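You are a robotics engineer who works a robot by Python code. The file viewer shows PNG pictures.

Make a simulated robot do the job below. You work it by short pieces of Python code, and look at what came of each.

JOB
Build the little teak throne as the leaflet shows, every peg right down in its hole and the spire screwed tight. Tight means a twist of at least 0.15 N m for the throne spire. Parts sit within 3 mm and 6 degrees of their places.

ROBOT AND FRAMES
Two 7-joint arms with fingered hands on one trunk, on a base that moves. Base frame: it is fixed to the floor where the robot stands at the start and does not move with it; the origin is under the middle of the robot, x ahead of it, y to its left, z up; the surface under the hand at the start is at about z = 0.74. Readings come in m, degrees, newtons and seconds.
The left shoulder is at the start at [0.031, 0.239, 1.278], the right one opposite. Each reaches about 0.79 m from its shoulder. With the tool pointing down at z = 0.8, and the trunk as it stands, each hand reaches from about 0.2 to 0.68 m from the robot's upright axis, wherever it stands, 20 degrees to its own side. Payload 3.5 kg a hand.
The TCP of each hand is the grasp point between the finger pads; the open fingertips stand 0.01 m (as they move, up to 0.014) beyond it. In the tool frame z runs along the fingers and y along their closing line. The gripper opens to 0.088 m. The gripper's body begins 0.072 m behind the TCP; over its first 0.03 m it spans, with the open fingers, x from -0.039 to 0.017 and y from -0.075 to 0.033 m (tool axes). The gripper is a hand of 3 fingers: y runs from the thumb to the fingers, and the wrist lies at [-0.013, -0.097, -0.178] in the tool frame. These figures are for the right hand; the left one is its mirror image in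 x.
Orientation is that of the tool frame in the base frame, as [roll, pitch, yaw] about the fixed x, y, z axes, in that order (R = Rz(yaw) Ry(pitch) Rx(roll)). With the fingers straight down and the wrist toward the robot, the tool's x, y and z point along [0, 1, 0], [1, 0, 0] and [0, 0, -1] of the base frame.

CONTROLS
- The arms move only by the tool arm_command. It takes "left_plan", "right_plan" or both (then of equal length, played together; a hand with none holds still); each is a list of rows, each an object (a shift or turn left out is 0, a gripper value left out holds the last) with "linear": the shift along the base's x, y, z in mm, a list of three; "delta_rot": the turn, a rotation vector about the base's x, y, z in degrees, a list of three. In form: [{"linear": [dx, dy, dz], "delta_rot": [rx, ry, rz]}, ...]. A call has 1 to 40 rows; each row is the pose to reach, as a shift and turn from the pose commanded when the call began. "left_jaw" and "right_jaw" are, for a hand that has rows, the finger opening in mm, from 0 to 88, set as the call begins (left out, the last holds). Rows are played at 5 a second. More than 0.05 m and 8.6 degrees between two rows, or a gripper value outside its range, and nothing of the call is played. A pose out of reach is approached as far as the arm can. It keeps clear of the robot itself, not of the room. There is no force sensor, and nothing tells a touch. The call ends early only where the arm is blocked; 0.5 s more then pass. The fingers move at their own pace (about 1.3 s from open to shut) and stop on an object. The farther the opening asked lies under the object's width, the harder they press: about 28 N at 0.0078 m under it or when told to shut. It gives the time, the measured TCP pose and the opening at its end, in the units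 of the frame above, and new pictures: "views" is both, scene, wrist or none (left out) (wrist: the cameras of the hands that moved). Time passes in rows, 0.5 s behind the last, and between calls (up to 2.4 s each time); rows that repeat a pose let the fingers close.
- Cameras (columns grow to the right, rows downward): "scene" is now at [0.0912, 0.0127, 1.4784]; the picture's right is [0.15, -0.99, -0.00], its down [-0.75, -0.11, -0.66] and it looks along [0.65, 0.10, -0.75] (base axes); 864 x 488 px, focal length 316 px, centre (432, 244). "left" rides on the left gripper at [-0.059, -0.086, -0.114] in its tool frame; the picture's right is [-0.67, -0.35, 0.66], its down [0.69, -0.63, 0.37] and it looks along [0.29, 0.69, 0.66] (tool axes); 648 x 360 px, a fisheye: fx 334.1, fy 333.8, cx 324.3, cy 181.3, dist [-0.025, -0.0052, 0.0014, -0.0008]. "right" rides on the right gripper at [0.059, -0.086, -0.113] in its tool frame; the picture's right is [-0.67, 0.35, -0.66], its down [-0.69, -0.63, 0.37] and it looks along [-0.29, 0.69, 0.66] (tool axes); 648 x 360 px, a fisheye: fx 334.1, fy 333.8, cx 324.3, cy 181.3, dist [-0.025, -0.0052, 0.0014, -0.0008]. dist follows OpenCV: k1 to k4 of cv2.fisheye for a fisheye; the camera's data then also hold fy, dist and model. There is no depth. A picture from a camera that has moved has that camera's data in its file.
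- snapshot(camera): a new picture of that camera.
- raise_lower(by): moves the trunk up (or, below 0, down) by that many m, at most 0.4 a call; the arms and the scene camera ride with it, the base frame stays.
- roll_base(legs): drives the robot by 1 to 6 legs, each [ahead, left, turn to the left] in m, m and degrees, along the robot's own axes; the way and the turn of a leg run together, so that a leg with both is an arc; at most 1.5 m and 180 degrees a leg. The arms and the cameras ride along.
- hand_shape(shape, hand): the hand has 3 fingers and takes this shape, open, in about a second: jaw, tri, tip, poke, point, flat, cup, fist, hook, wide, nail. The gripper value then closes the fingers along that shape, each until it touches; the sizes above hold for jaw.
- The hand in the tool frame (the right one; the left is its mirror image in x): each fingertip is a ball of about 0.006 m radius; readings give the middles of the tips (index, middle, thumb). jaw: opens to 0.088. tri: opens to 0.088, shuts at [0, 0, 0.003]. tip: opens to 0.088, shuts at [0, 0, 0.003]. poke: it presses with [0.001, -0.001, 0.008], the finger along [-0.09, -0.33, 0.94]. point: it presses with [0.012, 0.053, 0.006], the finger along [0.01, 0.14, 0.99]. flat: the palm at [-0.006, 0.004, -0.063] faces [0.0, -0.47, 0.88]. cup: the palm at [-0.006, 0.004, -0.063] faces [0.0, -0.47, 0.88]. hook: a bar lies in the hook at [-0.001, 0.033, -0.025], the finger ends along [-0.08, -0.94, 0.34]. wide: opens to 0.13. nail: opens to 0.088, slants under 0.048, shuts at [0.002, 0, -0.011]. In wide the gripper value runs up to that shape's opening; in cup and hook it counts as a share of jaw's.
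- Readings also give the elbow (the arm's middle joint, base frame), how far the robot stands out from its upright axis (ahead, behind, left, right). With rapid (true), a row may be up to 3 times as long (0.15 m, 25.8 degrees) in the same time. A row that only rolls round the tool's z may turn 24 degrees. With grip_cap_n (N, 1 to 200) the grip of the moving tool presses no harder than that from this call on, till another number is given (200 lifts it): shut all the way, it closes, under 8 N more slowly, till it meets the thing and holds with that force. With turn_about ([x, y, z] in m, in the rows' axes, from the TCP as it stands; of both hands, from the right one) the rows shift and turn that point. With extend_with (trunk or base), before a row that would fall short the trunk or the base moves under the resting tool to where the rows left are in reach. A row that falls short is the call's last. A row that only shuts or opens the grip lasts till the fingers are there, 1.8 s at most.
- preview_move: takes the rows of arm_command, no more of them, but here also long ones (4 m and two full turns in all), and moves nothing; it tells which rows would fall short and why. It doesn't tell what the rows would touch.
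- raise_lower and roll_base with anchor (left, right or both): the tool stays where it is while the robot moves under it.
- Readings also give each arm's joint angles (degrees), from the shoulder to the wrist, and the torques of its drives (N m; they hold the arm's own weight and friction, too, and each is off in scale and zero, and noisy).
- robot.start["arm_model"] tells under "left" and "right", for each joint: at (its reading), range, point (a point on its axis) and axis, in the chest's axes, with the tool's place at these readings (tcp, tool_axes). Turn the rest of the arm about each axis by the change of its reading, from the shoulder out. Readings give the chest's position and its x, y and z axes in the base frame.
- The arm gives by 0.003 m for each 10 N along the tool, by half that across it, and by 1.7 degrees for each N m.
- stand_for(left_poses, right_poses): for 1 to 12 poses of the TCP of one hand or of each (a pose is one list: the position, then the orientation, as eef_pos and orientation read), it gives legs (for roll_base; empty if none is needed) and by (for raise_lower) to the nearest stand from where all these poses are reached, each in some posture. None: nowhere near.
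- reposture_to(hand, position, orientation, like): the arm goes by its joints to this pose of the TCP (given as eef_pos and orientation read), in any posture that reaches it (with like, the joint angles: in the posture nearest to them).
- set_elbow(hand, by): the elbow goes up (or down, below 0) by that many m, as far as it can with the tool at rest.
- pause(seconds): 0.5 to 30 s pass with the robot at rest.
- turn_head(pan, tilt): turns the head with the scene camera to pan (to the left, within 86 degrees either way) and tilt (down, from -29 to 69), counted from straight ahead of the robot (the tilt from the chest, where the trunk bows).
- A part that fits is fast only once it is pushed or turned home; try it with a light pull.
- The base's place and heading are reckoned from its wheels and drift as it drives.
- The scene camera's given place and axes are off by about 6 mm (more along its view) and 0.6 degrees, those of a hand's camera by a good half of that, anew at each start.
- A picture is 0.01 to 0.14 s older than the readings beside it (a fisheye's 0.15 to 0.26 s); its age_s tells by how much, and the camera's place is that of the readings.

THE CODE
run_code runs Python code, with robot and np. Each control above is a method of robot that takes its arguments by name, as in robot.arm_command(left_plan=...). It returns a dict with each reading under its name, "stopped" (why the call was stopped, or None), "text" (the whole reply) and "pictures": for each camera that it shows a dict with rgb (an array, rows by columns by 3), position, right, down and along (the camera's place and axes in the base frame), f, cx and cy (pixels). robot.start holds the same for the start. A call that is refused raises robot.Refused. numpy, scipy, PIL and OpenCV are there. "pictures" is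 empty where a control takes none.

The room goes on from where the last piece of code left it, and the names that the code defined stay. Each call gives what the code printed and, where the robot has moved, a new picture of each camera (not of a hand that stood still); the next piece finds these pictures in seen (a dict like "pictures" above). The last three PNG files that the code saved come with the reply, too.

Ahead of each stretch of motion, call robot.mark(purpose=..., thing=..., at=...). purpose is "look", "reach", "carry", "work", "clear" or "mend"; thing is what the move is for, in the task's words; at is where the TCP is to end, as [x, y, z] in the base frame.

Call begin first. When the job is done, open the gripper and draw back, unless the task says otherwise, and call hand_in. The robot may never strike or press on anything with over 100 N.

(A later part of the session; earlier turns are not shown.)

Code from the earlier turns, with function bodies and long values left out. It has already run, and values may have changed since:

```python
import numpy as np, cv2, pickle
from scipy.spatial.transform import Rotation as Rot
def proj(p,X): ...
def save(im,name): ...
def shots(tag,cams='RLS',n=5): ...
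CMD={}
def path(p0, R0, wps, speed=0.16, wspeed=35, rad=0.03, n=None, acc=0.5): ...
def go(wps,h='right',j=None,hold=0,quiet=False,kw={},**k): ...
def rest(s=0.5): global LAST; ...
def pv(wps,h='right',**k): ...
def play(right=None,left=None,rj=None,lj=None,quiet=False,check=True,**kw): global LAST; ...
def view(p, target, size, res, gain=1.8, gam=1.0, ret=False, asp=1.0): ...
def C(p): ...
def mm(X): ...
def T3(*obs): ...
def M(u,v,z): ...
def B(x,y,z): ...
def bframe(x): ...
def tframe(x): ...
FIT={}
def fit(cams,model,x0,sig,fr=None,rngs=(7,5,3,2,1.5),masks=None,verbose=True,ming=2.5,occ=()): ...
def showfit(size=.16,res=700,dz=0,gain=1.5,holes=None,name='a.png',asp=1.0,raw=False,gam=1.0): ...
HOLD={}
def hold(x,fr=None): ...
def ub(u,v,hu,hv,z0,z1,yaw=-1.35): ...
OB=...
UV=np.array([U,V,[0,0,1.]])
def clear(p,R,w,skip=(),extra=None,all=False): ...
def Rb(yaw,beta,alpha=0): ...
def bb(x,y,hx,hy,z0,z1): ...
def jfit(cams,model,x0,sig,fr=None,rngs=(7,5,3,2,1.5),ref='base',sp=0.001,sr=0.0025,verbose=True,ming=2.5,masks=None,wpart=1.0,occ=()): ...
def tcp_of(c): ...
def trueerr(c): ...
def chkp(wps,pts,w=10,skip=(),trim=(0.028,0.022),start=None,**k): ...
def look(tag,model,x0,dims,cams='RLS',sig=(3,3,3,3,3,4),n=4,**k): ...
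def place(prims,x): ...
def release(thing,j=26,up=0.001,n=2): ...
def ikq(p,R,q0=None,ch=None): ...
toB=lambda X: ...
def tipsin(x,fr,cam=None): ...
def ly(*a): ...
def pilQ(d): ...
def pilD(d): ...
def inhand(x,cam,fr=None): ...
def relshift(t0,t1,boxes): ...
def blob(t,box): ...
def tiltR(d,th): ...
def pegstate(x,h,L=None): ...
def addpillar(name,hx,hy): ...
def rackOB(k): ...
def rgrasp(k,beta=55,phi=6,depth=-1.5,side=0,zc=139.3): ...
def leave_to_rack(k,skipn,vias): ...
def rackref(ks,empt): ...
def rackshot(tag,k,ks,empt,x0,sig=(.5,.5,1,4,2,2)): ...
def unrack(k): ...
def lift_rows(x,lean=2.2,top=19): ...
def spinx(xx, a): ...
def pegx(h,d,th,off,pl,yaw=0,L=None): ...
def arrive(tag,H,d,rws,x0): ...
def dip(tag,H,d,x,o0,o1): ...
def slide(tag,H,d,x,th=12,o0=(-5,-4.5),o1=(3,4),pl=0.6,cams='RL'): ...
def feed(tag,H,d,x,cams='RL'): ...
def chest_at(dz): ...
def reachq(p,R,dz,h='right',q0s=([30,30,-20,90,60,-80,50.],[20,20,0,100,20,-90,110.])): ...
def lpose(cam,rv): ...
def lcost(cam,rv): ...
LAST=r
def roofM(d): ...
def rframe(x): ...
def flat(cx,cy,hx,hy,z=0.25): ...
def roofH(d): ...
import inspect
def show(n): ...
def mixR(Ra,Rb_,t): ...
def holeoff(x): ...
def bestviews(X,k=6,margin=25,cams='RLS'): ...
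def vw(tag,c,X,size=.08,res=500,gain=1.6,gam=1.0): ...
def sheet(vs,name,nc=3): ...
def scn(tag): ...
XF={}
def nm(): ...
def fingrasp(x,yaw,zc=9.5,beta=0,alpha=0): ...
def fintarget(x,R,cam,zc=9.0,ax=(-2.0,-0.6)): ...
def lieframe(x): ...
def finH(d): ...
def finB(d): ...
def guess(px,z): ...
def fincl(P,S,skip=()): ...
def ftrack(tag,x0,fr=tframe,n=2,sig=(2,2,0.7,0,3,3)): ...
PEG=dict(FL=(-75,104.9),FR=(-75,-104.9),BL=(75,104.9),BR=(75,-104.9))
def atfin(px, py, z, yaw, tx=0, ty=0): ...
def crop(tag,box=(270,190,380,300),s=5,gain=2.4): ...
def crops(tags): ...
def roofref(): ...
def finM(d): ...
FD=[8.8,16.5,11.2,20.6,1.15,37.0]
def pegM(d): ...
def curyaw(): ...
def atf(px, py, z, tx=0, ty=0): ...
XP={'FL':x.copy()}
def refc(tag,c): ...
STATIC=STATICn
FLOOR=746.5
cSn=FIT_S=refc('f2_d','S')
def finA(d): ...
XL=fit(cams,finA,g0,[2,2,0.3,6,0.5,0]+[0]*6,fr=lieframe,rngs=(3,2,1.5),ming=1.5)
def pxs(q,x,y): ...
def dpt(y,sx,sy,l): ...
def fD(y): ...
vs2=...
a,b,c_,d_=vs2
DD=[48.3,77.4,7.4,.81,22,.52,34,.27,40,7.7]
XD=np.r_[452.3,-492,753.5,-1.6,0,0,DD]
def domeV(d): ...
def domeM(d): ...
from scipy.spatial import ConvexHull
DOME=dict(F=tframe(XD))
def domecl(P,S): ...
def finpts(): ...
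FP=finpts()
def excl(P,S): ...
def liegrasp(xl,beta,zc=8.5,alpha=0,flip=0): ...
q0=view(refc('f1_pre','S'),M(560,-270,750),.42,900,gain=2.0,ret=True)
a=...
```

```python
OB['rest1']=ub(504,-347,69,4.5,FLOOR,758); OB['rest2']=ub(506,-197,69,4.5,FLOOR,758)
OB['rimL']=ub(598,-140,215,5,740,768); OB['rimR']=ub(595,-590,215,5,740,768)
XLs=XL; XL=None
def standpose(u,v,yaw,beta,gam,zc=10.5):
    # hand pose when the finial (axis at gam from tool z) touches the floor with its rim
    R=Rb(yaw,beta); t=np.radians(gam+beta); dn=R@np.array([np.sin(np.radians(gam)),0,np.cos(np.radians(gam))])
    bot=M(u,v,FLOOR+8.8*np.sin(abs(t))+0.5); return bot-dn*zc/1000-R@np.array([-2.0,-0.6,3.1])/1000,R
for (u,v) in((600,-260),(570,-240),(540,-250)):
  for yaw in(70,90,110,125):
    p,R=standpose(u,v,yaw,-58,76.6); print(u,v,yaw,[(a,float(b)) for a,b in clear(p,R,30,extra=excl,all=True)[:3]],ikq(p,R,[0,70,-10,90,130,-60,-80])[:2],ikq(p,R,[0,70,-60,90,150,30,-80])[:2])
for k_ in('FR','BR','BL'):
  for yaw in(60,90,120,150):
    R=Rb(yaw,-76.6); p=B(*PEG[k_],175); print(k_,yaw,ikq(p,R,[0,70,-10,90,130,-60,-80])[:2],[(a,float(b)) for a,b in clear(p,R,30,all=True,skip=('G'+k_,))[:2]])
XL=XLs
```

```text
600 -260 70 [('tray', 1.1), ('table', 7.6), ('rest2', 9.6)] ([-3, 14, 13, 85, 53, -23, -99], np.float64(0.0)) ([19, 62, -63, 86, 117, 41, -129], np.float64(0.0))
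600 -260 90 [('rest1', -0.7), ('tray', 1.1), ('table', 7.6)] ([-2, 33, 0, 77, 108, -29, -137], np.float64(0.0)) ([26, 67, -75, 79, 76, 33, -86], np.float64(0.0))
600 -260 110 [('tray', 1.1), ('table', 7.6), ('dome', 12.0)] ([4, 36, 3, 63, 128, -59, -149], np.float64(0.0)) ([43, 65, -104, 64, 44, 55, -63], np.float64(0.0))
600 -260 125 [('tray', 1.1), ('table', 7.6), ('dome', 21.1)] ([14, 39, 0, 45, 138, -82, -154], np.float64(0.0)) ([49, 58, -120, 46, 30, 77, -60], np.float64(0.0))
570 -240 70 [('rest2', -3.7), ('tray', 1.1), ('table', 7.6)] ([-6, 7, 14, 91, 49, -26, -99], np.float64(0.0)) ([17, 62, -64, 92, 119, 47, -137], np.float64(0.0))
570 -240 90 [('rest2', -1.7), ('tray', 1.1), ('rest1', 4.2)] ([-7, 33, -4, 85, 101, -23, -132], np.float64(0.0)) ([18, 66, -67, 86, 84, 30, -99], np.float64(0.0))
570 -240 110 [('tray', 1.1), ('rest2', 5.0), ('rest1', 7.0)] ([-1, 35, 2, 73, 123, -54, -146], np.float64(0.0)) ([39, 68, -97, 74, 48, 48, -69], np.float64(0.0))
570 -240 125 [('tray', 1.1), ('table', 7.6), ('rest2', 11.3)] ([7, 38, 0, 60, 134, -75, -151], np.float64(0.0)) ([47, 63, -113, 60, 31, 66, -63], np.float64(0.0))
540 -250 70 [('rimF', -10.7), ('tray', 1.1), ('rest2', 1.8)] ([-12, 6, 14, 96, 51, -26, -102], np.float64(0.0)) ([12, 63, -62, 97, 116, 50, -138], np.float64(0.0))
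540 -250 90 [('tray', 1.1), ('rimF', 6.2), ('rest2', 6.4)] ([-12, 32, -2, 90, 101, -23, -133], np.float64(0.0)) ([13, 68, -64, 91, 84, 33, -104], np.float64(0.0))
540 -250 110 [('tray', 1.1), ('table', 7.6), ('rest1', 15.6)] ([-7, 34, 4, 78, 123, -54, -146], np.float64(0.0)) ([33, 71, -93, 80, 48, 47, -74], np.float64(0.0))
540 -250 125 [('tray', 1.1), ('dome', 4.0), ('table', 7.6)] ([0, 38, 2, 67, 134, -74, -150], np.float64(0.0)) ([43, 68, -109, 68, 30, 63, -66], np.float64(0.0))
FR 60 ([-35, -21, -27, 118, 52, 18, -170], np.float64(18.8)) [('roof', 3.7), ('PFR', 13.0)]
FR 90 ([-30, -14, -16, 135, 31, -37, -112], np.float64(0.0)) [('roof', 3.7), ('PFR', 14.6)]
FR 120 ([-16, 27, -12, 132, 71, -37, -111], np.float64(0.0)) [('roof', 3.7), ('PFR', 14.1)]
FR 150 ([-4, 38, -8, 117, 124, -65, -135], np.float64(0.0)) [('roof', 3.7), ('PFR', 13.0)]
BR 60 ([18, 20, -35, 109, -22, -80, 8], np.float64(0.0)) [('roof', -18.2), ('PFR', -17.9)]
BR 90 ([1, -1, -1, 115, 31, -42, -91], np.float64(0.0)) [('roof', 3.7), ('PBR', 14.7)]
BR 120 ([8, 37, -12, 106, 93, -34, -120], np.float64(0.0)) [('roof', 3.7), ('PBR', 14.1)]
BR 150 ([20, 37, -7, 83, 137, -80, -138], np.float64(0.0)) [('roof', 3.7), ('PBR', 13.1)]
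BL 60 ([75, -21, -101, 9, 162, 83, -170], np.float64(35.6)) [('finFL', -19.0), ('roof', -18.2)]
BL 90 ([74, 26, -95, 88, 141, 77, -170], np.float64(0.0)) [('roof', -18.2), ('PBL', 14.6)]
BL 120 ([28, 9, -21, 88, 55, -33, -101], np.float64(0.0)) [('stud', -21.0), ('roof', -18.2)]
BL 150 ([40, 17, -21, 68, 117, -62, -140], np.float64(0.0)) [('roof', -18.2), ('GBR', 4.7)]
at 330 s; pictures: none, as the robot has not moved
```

```python
c0,R0=CMD['right']; m0=mm(c0)
pg,Rg=liegrasp(XL,45,zc=8.7); mg=mm(pg); ppre=pg+[0,0,0.028]
wps=[(c0+[0,0,0.045],R0),(M(m0[0]+5,m0[1]-70,1003),R0),(M(415,-150,995),mixR(R0,Rg,0.3)),(M(mg[0],mg[1]+20,870),Rg),(ppre,Rg)]
ps=path(c0,R0,wps,speed=0.19,wspeed=38,rad=0.025)
for p,R in ps: print(mm(p),[(a,float(b)) for a,b in clear(p,R,30,extra=excl,all=True,skip=('GFL','PFL'))[:2]])
pv(wps,speed=0.19,wspeed=38,rad=0.025)
print(ikq(pg,Rg,[-20,70,-18,100,114,-36,-61]))
RH=Rb(120,-76.6); pH=B(*PEG['FR'],190)
w2=[(pg+[0,0,0.04],Rg),(M(430,-300,880),mixR(Rg,RH,0.45)),(M(400,-150,970),mixR(Rg,RH,0.9)),(pH,RH)]
ps2=path(pg,Rg,w2,speed=0.15,wspeed=38); q_=np.array(ikq(pg,Rg,[-20,70,-18,100,114,-36,-61])[0])
for p,R in ps2[::2]:
    r_=ikq(p,R,q_); q_=np.array(r_[0]); print(mm(p),r_[:2],[(a,float(b)) for a,b in clear(p,R,15,extra=domecl,all=True)[:1]])
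```

```text
[393.5 164.4 961.6] [('finFL', 4.4), ('roof', 13.3)]
[393.7 161.8 984.1] [('finFL', 5.2), ('roof', 35.8)]
[395.4 137.9 999.6] [('finFL', 16.9), ('roof', 51.3)]
[ 398.1   99.4 1002.1] [('finFL', 36.0), ('roof', 53.8)]
[ 400.8   60.7 1001.9] [('roof', 53.4), ('stud', 60.3)]
[ 403.4   22.1 1000.6] [('roof', 51.9), ('GFR', 54.0)]
[406.  -16.6 999.4] [('GFR', 34.7), ('roof', 50.4)]
[408.6 -55.2 998.1] [('GFR', 37.1), ('roof', 50.3)]
[411.2 -93.9 996.8] [('GFR', 42.9), ('roof', 51.9)]
[ 413.8 -132.4  995.1] [('GFR', 68.4), ('roof', 69.0)]
[ 416.5 -168.1  984. ] [('roof', 90.2), ('GFR', 94.9)]
[ 419.2 -201.4  964.4] [('roof', 112.8), ('GFR', 122.0)]
[ 421.9 -234.6  944.6] [('roof', 142.1), ('PFR', 151.6)]
[ 424.5 -267.9  924.8] [('rimF', 149.0), ('rest2', 164.4)]
[ 427.2 -301.1  905. ] [('rimF', 130.7), ('rest1', 142.0)]
[ 429.9 -334.3  885.2] [('rimF', 112.8), ('rest1', 114.3)]
[ 431.8 -360.2  859.9] [('lying', 76.6), ('rest1', 86.9)]
[ 432.  -371.6  825.3] [('lying', 41.9), ('rest1', 53.7)]
[ 432.  -377.8  802. ] [('lying', 21.2), ('rest1', 33.9)]
[ 432.  -379.9  794. ] [('lying', 15.5), ('rest1', 28.4)]
20 every row is in reach
([-11, 58, -12, 61, 159, -74, -38], np.float64(0.0), 'elb', [206.0, -508.0, 1061.0], 'wr', [428.0, -546.0, 883.0])
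[ 432.  -379.9  772.5] ([-12, 59, -11, 63, 159, -73, -38], np.float64(0.0)) [('tray', 10.9)]
[ 431.9 -374.7  807.4] ([-18, 63, -7, 74, 158, -68, -37], np.float64(0.0)) [('rest1', 39.8)]
[ 431.4 -355.4  828.6] ([-25, 62, 1, 86, 150, -60, -48], np.float64(0.0)) [('rest1', 59.5)]
[ 430.9 -335.   847.5] ([-30, 59, 8, 97, 142, -54, -57], np.float64(0.0)) [('rimF', 77.5)]
[ 430.4 -314.7  866.4] ([-33, 54, 12, 105, 135, -51, -67], np.float64(0.0)) [('rimF', 94.1)]
[ 427.6 -288.7  886.6] ([-34, 49, 15, 113, 127, -48, -76], np.float64(0.0)) [('rimF', 112.3)]
[ 420.2 -251.   909.4] ([-35, 44, 15, 122, 118, -45, -85], np.float64(0.0)) [('rimF', 132.8)]
[ 412.5 -212.7  932.4] ([-34, 39, 13, 129, 110, -44, -94], np.float64(0.0)) [('roof', 121.1)]
[ 404.9 -174.4  955.4] ([-32, 35, 10, 135, 102, -44, -103], np.float64(0.0)) [('roof', 87.4)]
[ 402.1 -127.   969.4] ([-27, 30, 3, 138, 91, -44, -109], np.float64(0.0)) [('roof', 49.5)]
[406.9 -68.4 968.9] ([-19, 23, -5, 136, 78, -47, -109], np.float64(0.0)) [('GFR', 5.5)]
[408.8 -45.6 968.6] ([-17, 20, -8, 134, 74, -47, -110], np.float64(0.0)) [('GFR', 6.2)]
at 330 s; pictures: scene
```

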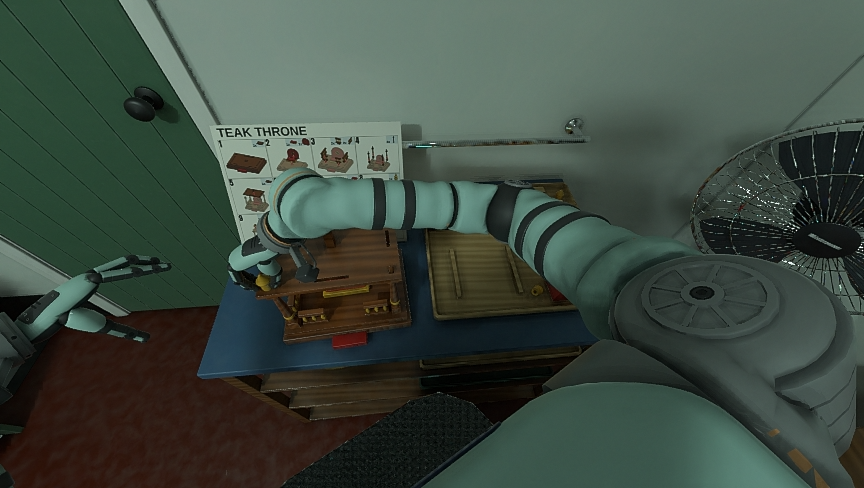

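```python
wps=[(c0+[0,0,0.052],R0),(M(m0[0]+5,m0[1]-70,1005),R0),(M(415,-150,995),mixR(R0,Rg,0.3)),(M(mg[0],mg[1]+20,870),Rg),(ppre,Rg)]
release('finial',j=30,up=0.001,n=2)
robot.mark(purpose="mend",thing="finial",at=pg.tolist())
go(wps,speed=0.18,wspeed=38,rad=0.02)
rest(); o=shots('f1_pre2','RLS',4)
XP['FL']=jfit([C(o['L']),C(o['S'])],finM,XP['FL'],[2,2,2,0,3,3]+[0]*6,sp=0.0015,sr=0.003,rngs=(4,3,2,1.5),ming=2)
Sc=FIT['cams'][1]; Rc=C(o['R'])
xl=fit([Rc],finA,XL,[3,3,2,4,0.5,0]+[0]*6,fr=lieframe,rngs=(7,5,3,2,1.5),ming=1.5)
showfit(size=.09,res=800,dz=0,name=nm(),gain=2.0,raw=True); tipsin(xl,lieframe,Rc); trueerr(Rc)
```

```text
right at [ 431.9 -379.   795.6] err uvz [-0.2  0.9  1.6] rot [-0.3 -0.   0.3] w 0.0304 q [-16, 53, 6, 70, 145, -81, -24] elb [ 0.177 -0.508  1.051]
fit [-74.72, 103.81, 160.0, 0.0, -1.7, -1.61, 8.8, 16.5, 11.2, 20.6, 1.15, 37.0] 
 sd [0.4, 0.4, 0.29, 0.0, 1.0, 1.0, 0.0, 0.0, 0.0, 0.0, 0.0, 0.0]
   left [-0.1  0.5 -0.3 -2.   1.3 -2.1] (62, 0.28) [(132, 0.09), (932, 0.21)]
   scene [ 0.7 -0.5 -0.3 -0.6  0.3  0.4] (26, 0.19) [(71, 0.17), (472, 0.25)]
fit [426.07, -373.55, 766.83, -53.15, -31.68, 0.0, 8.8, 16.5, 11.2, 20.6, 1.15, 37.0] 
 sd [0.66, 1.09, 1.81, 2.28, 0.49, 0.0, 0.0, 0.0, 0.0, 0.0, 0.0, 0.0] [(19, 0.12)]
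tips in part frame [[-28.4, 20.9, -12.6], [-24.6, 21.0, 0.9], [-27.1, -21.5, -9.4]]
true tcp - cmd [-0.7 -0.3  2.3] [-0.41  0.17  0.31]
at 337 s; pictures: scene, right, zz33.png
```

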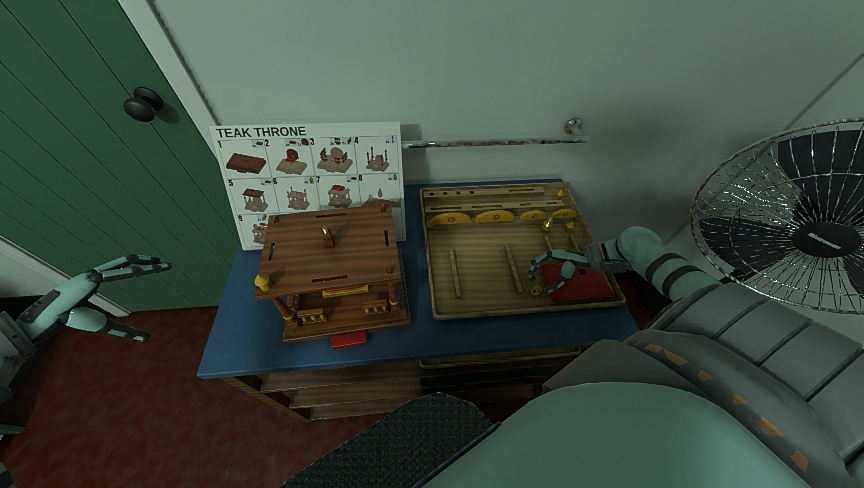

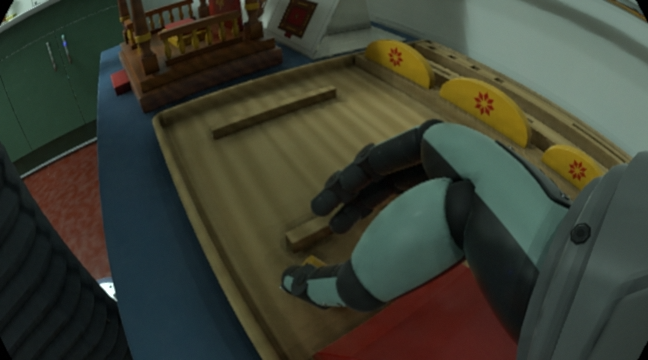

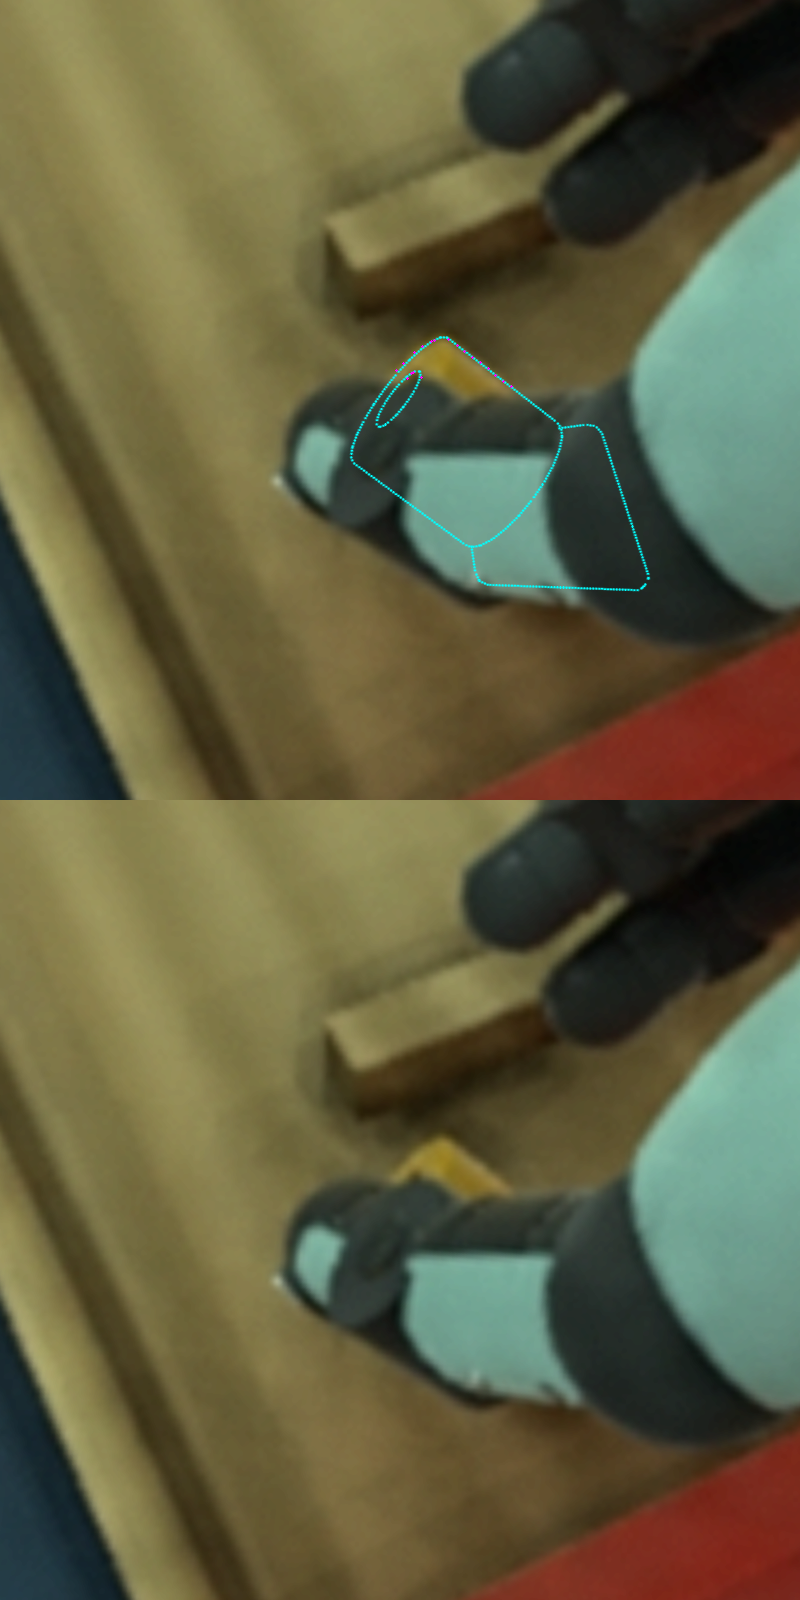

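```python
XL=np.r_[426.4,-373.5,766.85,-54.8,-31.6,0,FD]
pg,Rg=liegrasp(XL,45,zc=8.7); pg=pg-M(-0.5,-0.3,1.8)+M(0,0,0)
go([(pg,Rg)],speed=0.05)
rest(); o=shots('f1_g2','RS',4); Rc=C(o['R']); Sc=refc('f1_g2','S')
xl=fit([Rc],finA,XL,[2,2,1.5,3,0.5,0]+[0]*6,fr=lieframe,rngs=(6,4,3,2,1.5),ming=1.5)
showfit(size=.08,res=800,dz=-5,name=nm(),gain=2.0,raw=True); tipsin(xl,lieframe,Rc); trueerr(Rc); print(inhand(xl,Rc,lieframe)[0])
```

```text
right at [ 433.7 -379.1  765. ] err uvz [1.6 0.5 0.9] rot [-0.3  0.3 -0.2] w 0.0304 q [-11, 50, 4, 61, 144, -84, -28] elb [ 0.191 -0.493  1.032]
fit [427.11, -373.14, 766.46, -53.25, -32.03, 0.0, 8.8, 16.5, 11.2, 20.6, 1.15, 37.0] 
 sd [0.28, 0.46, 0.68, 0.76, 0.42, 0.0, 0.0, 0.0, 0.0, 0.0, 0.0, 0.0] [(75, 0.28)]
tips in part frame [[-3.0, 22.2, 2.9], [0.8, 22.3, 16.4], [-2.0, -20.2, 6.4]]
true tcp - cmd [1.3 0.6 2. ] [-0.24  0.37 -0.2 ]
[ 6.1 -1.8  5.7]
at 338 s; pictures: scene, right, zz34.png
```

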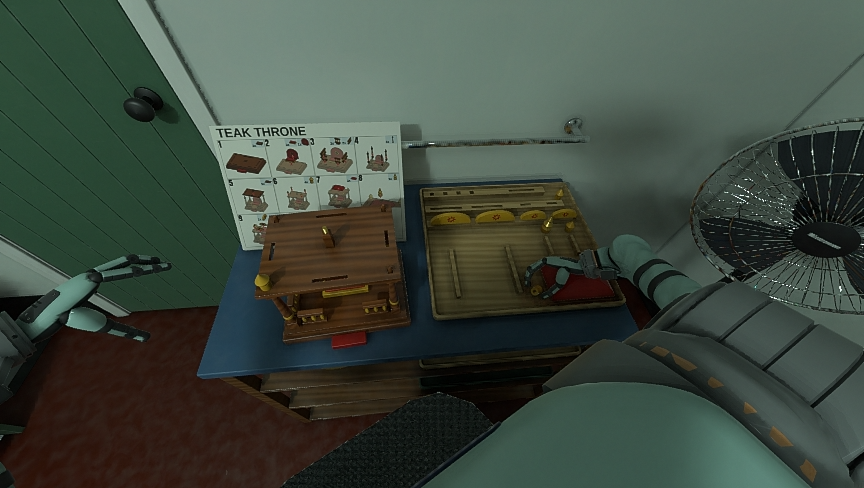

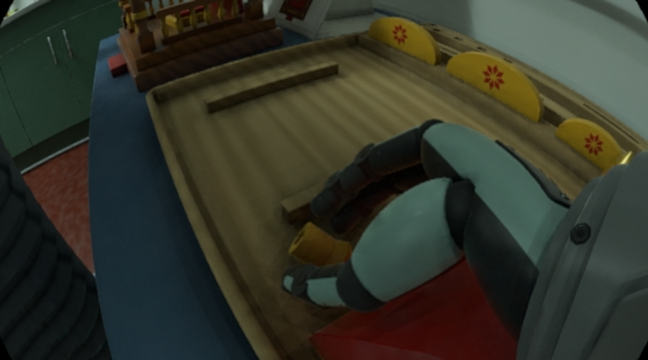

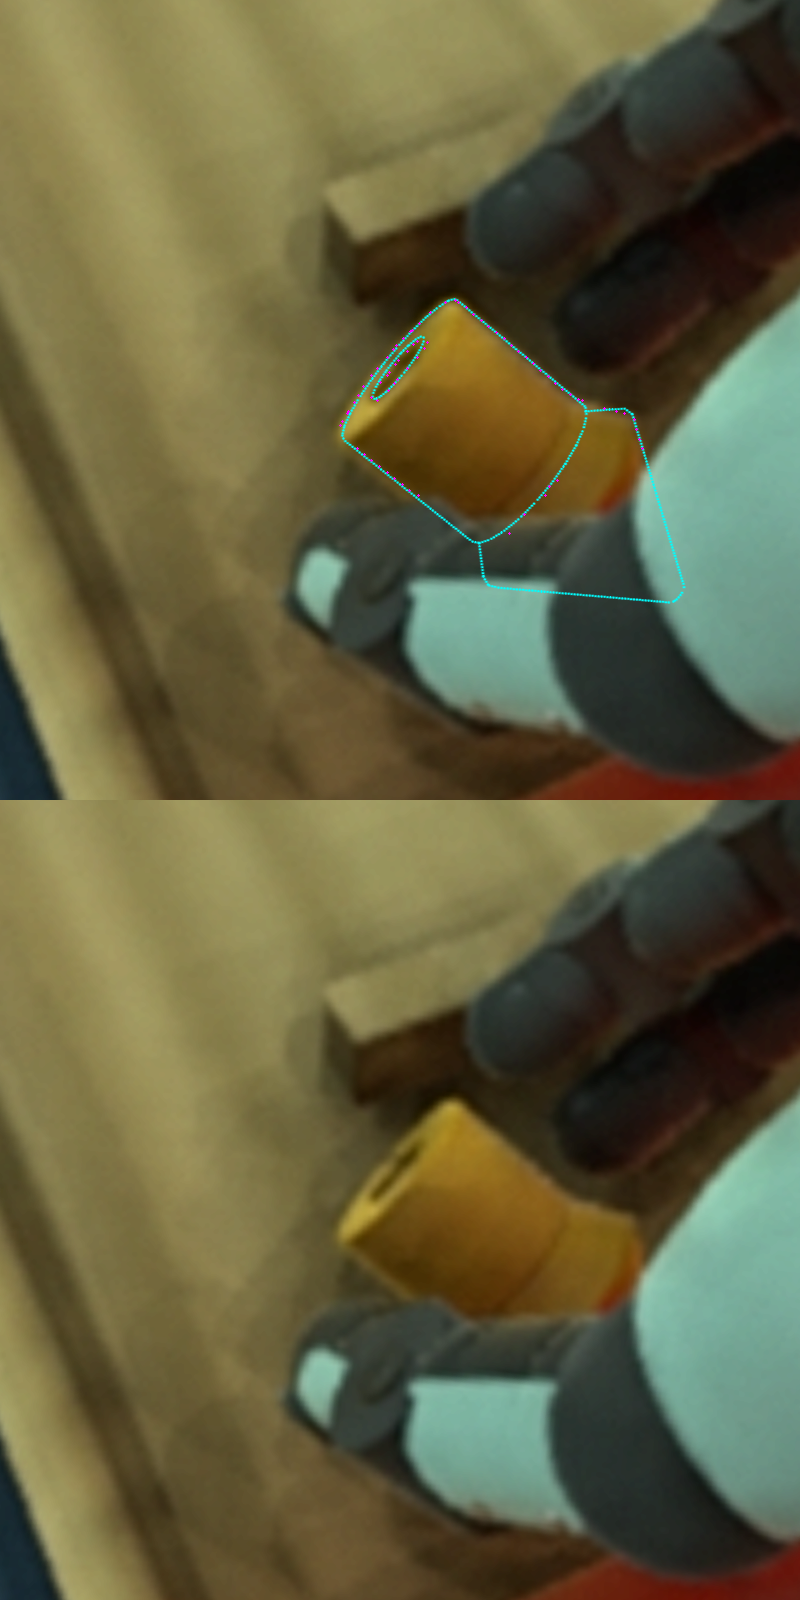

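```python
pl,Rl=lieframe(xl); c0,R0=CMD['right']; p1=c0+Rl@np.array([1.8,0,-0.5])/1000
play(right=[(p1,R0)]*2,rj=14.5,check=False); rest(1.0)
o=shots('f1_g3','R',3); Rc=C(o['R'])
xl2=fit([Rc],finA,xl,[2,2,1.5,5,5,0]+[0]*6,fr=lieframe,rngs=(6,4,3,2,1.5),ming=1.5)
showfit(size=.08,res=800,dz=-5,name=nm(),gain=2.0,raw=True); tipsin(xl2,lieframe,Rc); print(inhand(xl2,Rc,lieframe)[0],LAST['right_gripper_width'])
```

```text
right at [ 433.2 -378.1  764.5] err uvz [1.9 0.3 1.7] rot [-0.5  0.1 -0.2] w 0.0176 q [-11, 50, 4, 61, 144, -83, -28] elb [ 0.189 -0.49   1.031]
fit [428.69, -371.15, 766.55, -58.69, -23.44, 0.0, 8.8, 16.5, 11.2, 20.6, 1.15, 37.0] 
 sd [0.33, 0.48, 0.69, 0.73, 0.58, 0.0, 0.0, 0.0, 0.0, 0.0, 0.0, 0.0] [(60, 0.15)]
tips in part frame [[0.6, 12.3, 1.6], [6.6, 11.6, 15.4], [-0.1, -12.3, 8.2]]
[6.9 0.7 3.7] 0.0139
at 340 s; pictures: scene, right, zz35.png
```

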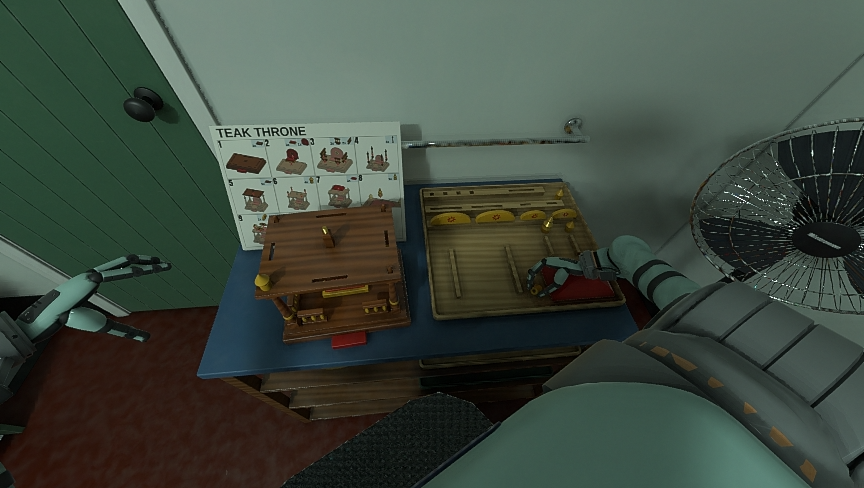

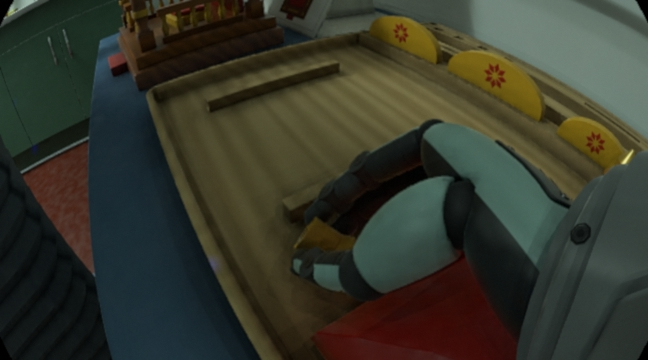

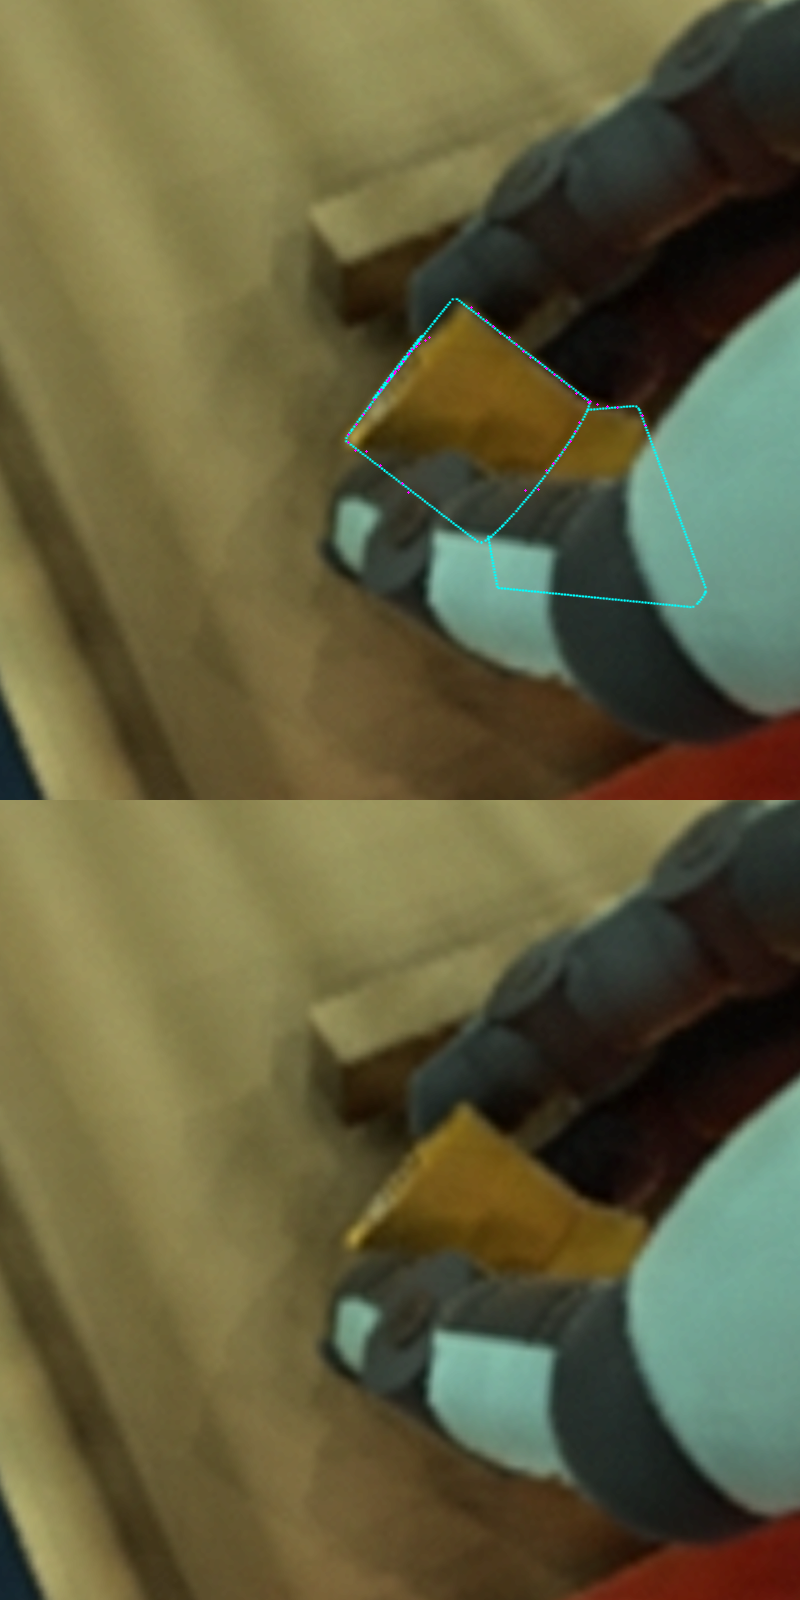

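```python
c0,R0=CMD['right']
robot.mark(purpose="mend",thing="finial",at=B(*PEG['FR'],170).tolist())
go([(c0+[0,0,0.022],R0)],speed=0.04); rest(0.5)
def ltrack(tag,x0):
    o=shots(tag,'R',3); Rc=C(o['R'])
    xl=fit([Rc],finA,x0,[2,2,1.5,5,5,0]+[0]*6,fr=lieframe,rngs=(6,4,3,2,1.5),ming=1.5,verbose=False)
    p_,R_=tcp_of(Rc); pl,Rl=lieframe(xl); print(xl[:5].round(1),'in hand',(R_.T@(pl-p_)*1000).round(1),(R_.T@Rl[:,2]).round(2),LAST['right_gripper_width']); return xl,Rc
x0=xl2.copy(); x0[2]+=22
xl3,Rc=ltrack('f1_up',x0); rest(1.5); xl4,Rc=ltrack('f1_up2',xl3); tipsin(xl4,lieframe,Rc)
crops(('f1_g3','f1_up','f1_up2'))
```

```text
right at [ 433.9 -378.2  786.2] err uvz [2.7 0.2 1.4] rot [-0.5  0.1 -0.3] w 0.0146 q [-14, 52, 5, 67, 144, -82, -25] elb [ 0.182 -0.503  1.044]
[ 429.2 -371.7  787.5  -57.   -27.5] in hand [5.7 0.5 4. ] [-0.95 -0.03 -0.3 ] 0.014
[ 429.3 -371.5  787.1  -56.9  -27.7] in hand [5.6 0.7 4.3] [-0.95 -0.02 -0.3 ] 0.014
tips in part frame [[0.4, 12.9, 1.2], [5.0, 12.2, 14.8], [-0.1, -14.6, 5.5]]
at 343 s; pictures: scene, right, zz36.png
```

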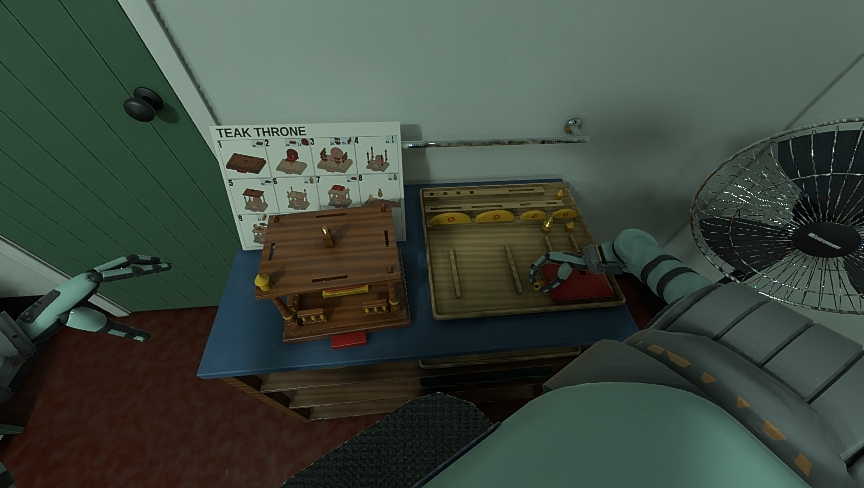

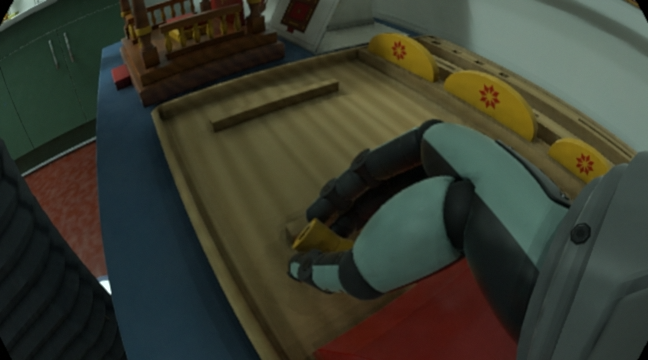

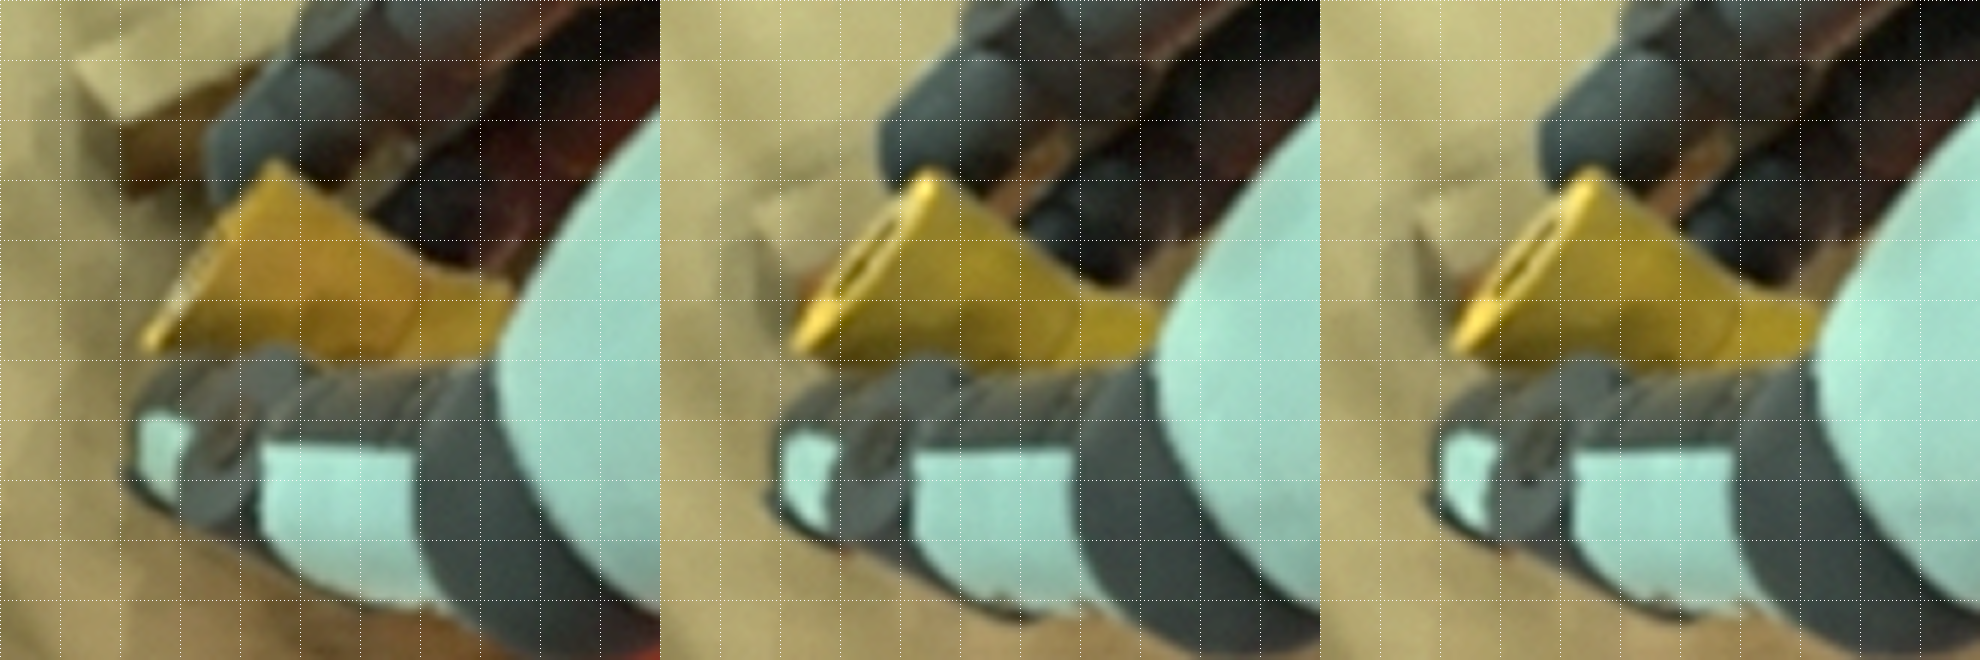

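```python
hold(xl4,lieframe)
def atR(px,py,z,R0):
    w=R0@HOLD['R'][:,2]; zb=np.array([0,0,1.]); ax=np.cross(w,zb); s=np.linalg.norm(ax)
    R=Rot.from_rotvec(ax/max(s,1e-9)*np.arctan2(s,w@zb)).as_matrix()@R0
    return B(px,py,z)-R@HOLD['p'],R
pH,RH=atR(*PEG['FR'],183,Rb(120,-72.5)); c0,R0=CMD['right']; mH=mm(pH); print(mH)
wps=[(c0+M(3,5,25),mixR(R0,RH,0.04)),(M(455,-290,865),mixR(R0,RH,0.5)),(M(435,-160,950),mixR(R0,RH,0.92)),(M(mH[0]+2,mH[1]-40,mH[2]+14),RH),(pH+[0,0,0.008],RH),(pH,RH)]
XL=None
chkp(wps,FP[::5],15,rad=0.025); ok=pv(wps,speed=0.13,wspeed=38,rad=0.025)
if ok:
    go(wps,speed=0.13,wspeed=38,rad=0.025)
    STATIC=STATIC+place([(p_[0],None) for p_ in finM(FD)],XP['FL'])
    x=look('f1_h',finM,[*PEG['FR'],183,0,0,0],FD,cams='RLS',sig=(3,3,3,0,5,5),ming=2)
    showfit(size=.08,res=650,dz=8,name=nm(),gain=1.6,raw=True); print(inhand(x,FIT['cams'][0]),LAST['right_gripper_width'])
```

```text
part in tool [6.4 2.4 3.2] [54.7 58.1 76.9]
[408.9 -48.1 968.7]
hand (np.float64(4.1), 'GFR', array([408.9, -48.1, 968.7])) part (np.float64(22.8), 'GFR', array([410.5, -73. , 979.7]))
24 every row is in reach
right at [410. -48. 970.] err uvz [1.1 0.  1.3] rot [ 0.2  0.4 -0.1] w 0.0114 q [-16, 12, -3, 137, 74, -63, -104] elb [ 0.08  -0.354  0.938]
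fit [-78.76, -103.83, 181.15, 0.0, -1.36, -2.8, 8.8, 16.5, 11.2, 20.6, 1.15, 37.0] 
 sd [0.8, 1.56, 0.38, 0.0, 3.72, 2.09, 0.0, 0.0, 0.0, 0.0, 0.0, 0.0]
   right [-0.8 -1.6 -0.3 -0.6 -1.8 -0.3] (12, 0.14) [(48, 0.58), (1293, 0.3)]
   left [-0.   0.7  0.5 -0.7 -0.3 -0.3]  [(140, 0.1), (928, 0.2)]
   scene [ 0.6 -0.1 -0.5 -0.1  0.6  0.7] (6, 0.84) [(65, 0.19), (423, 0.24)]
(array([7.6, 5.4, 0.4]), array([71.1 , 42.35, 99.07])) 0.0133
at 350 s; pictures: scene, right, zz37.png
```

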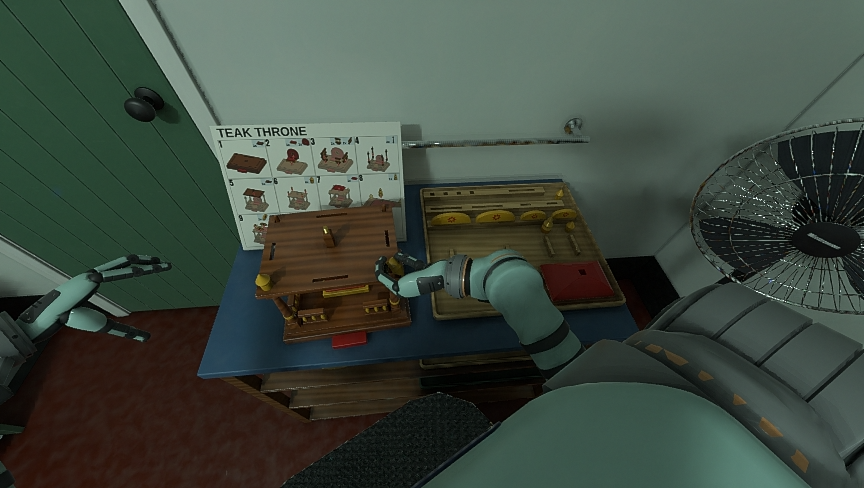

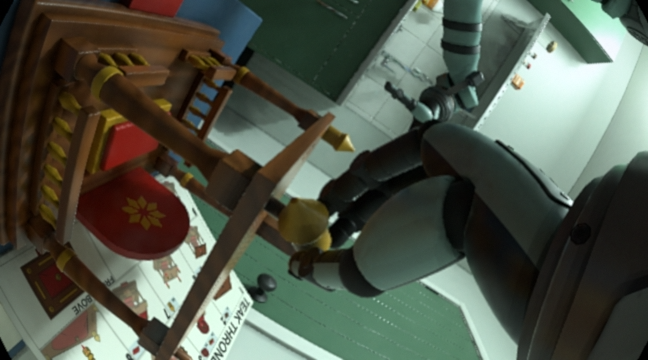

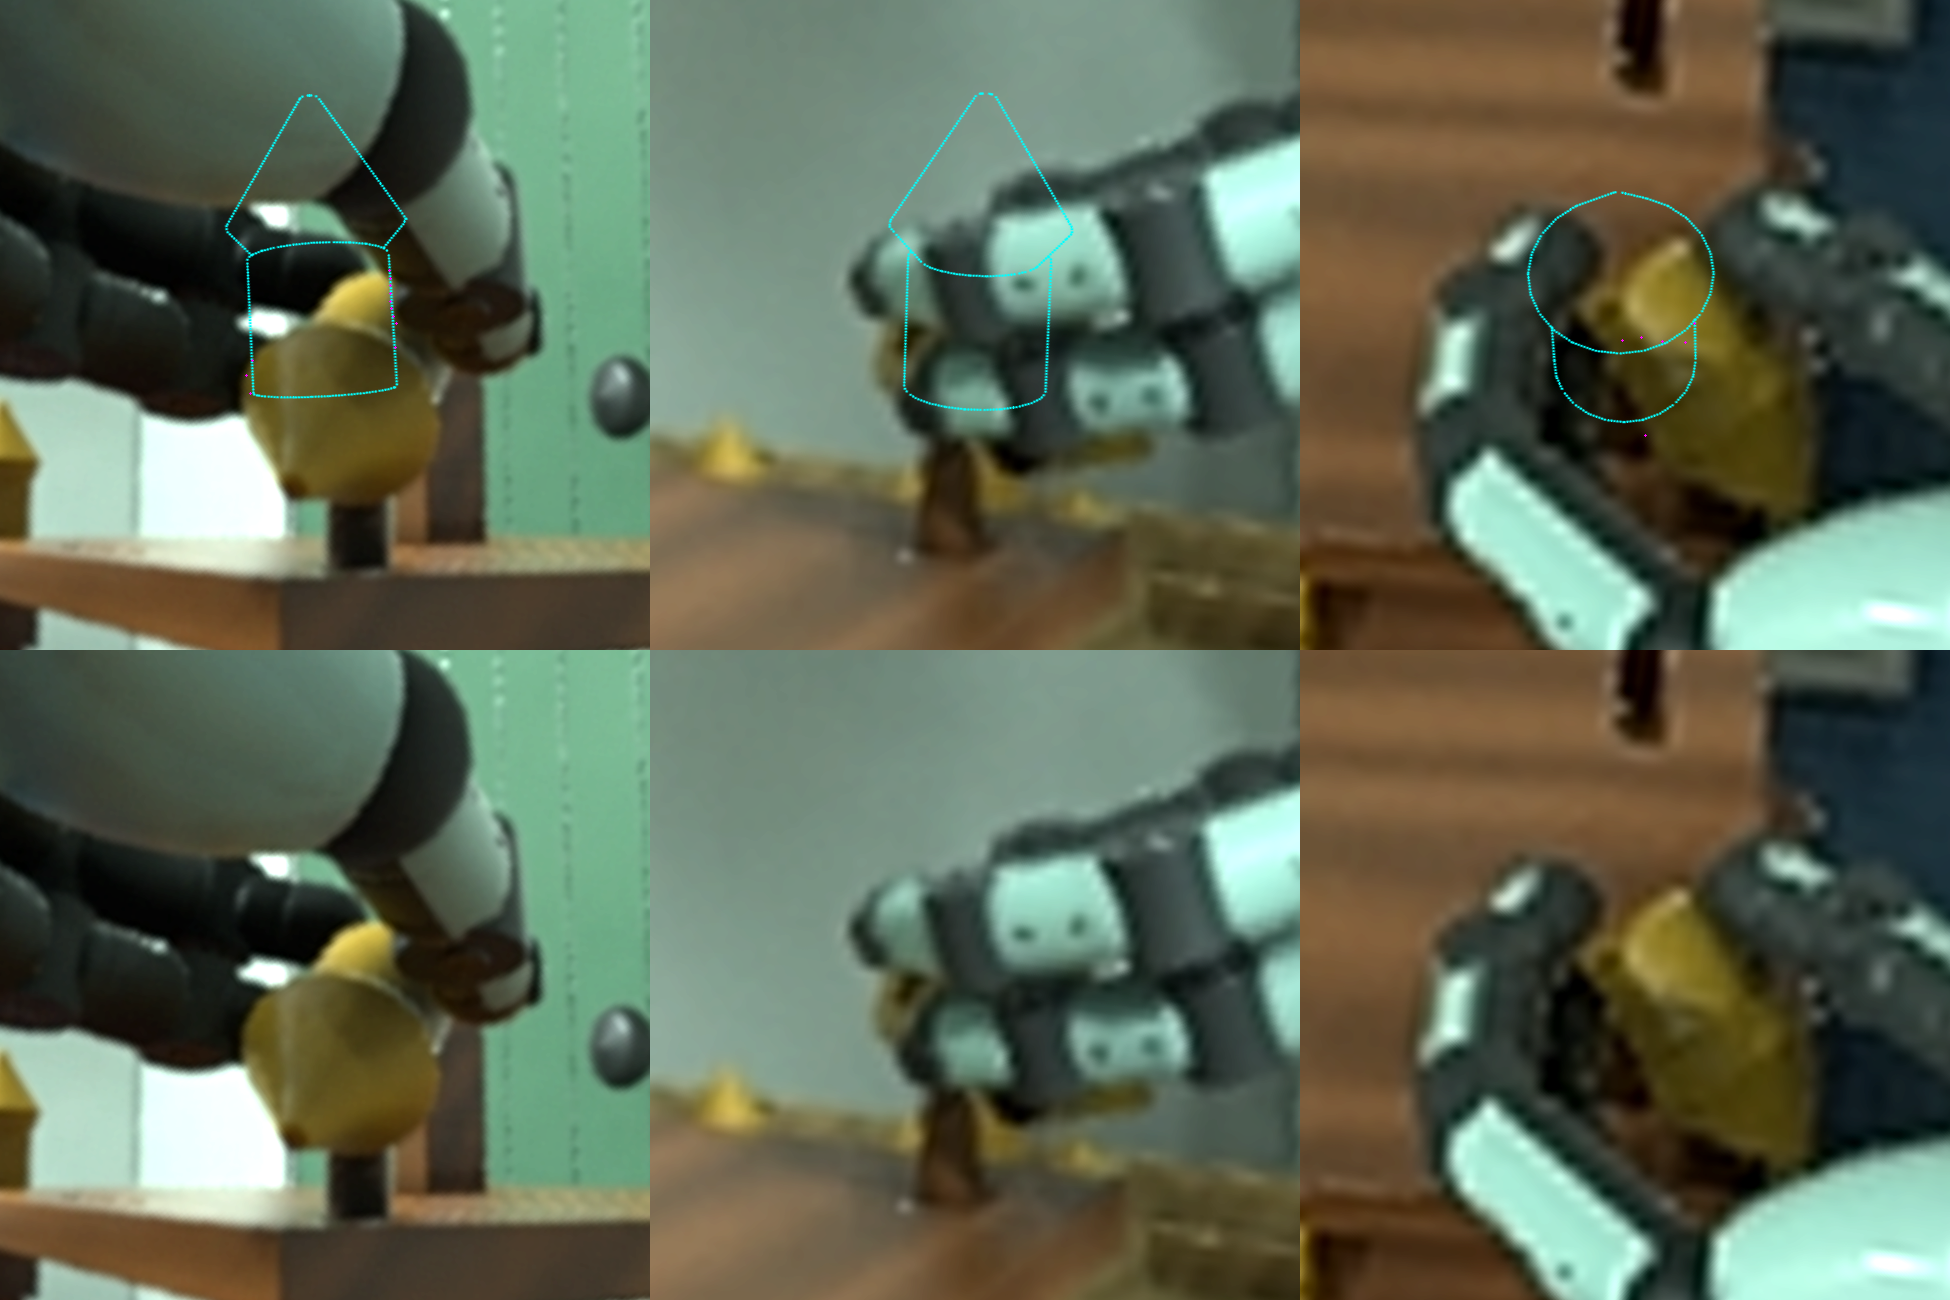

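```python
cams=FIT['cams']; cR,cL,cS=cams
pos=bframe(x)[0]+[0,0,0.008]
vR,vL,vS=[view(c,pos,.08,650,gain=1.6,ret=True) for c in cams]
tip=T3((vR,(292,487)),(vL,(1150-650,447)),(vS,(1805-1300,515)))
bc=T3((vL,(900-650,362)),(vS,(1632-1300,275)))
d=mm(tip)-mm(bc); print(d,np.linalg.norm(d))
g0=np.r_[mm(bc),np.degrees(np.arctan2(d[1],d[0])),np.degrees(np.arcsin(d[2]/np.linalg.norm(d))),0,FD]
def finG(d): return finM(d)
xl5=fit(cams,finG,g0,[3,3,3,8,8,0]+[0]*6,fr=lieframe,rngs=(5,3,2,1.5),ming=1.5)
showfit(size=.08,res=650,dz=0,name=nm(),gain=1.8); tipsin(xl5,lieframe,cR)
p_,R_=tcp_of(cR); pl,Rl=lieframe(xl5); print('in hand',(R_.T@(pl-p_)*1000).round(1),(R_.T@Rl[:,2]).round(2),LAST['right_fingertips'])
Q=np.array([toB(pl+Rl@f/1000) for f in FP]); print('lowest',Q[:,2].min(),'to peg',np.min(np.linalg.norm(Q[:,None]-np.array([[-75,-104.9,z] for z in(165,168,171)])[None],axis=2))-3.5)
```

```text
[391.4 -68.3 947.4] [ 0.  -0.  -0.   0.2  0.   0. ]
[415.9 -45.2 961.8] [-0.2 -0.1  0.1  0.3]
[-24.5 -23.1 -14.4] 36.622670574386014
fit [412.52, -45.08, 966.09, -131.47, -30.57, 0.0, 8.8, 16.5, 11.2, 20.6, 1.15, 37.0] 
 sd [0.26, 0.46, 0.18, 0.64, 0.54, 0.0, 0.0, 0.0, 0.0, 0.0, 0.0, 0.0] [(58, 0.3), (13, 0.2)]
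tips in part frame [[4.9, -13.5, 1.5], [-5.1, -9.7, -9.3], [-4.5, 12.7, 5.5]]
in hand [-0.2  1.2  4.6] [ 0.74 -0.26 -0.62] [[0.0052, 0.0145, 0.0029], [-0.0098, 0.0119, 0.0037], [-0.0001, -0.0131, 0.0019]]
lowest 167.37204828282955 to peg 0.8932662418410908
at 350 s; pictures: zz38.png
```

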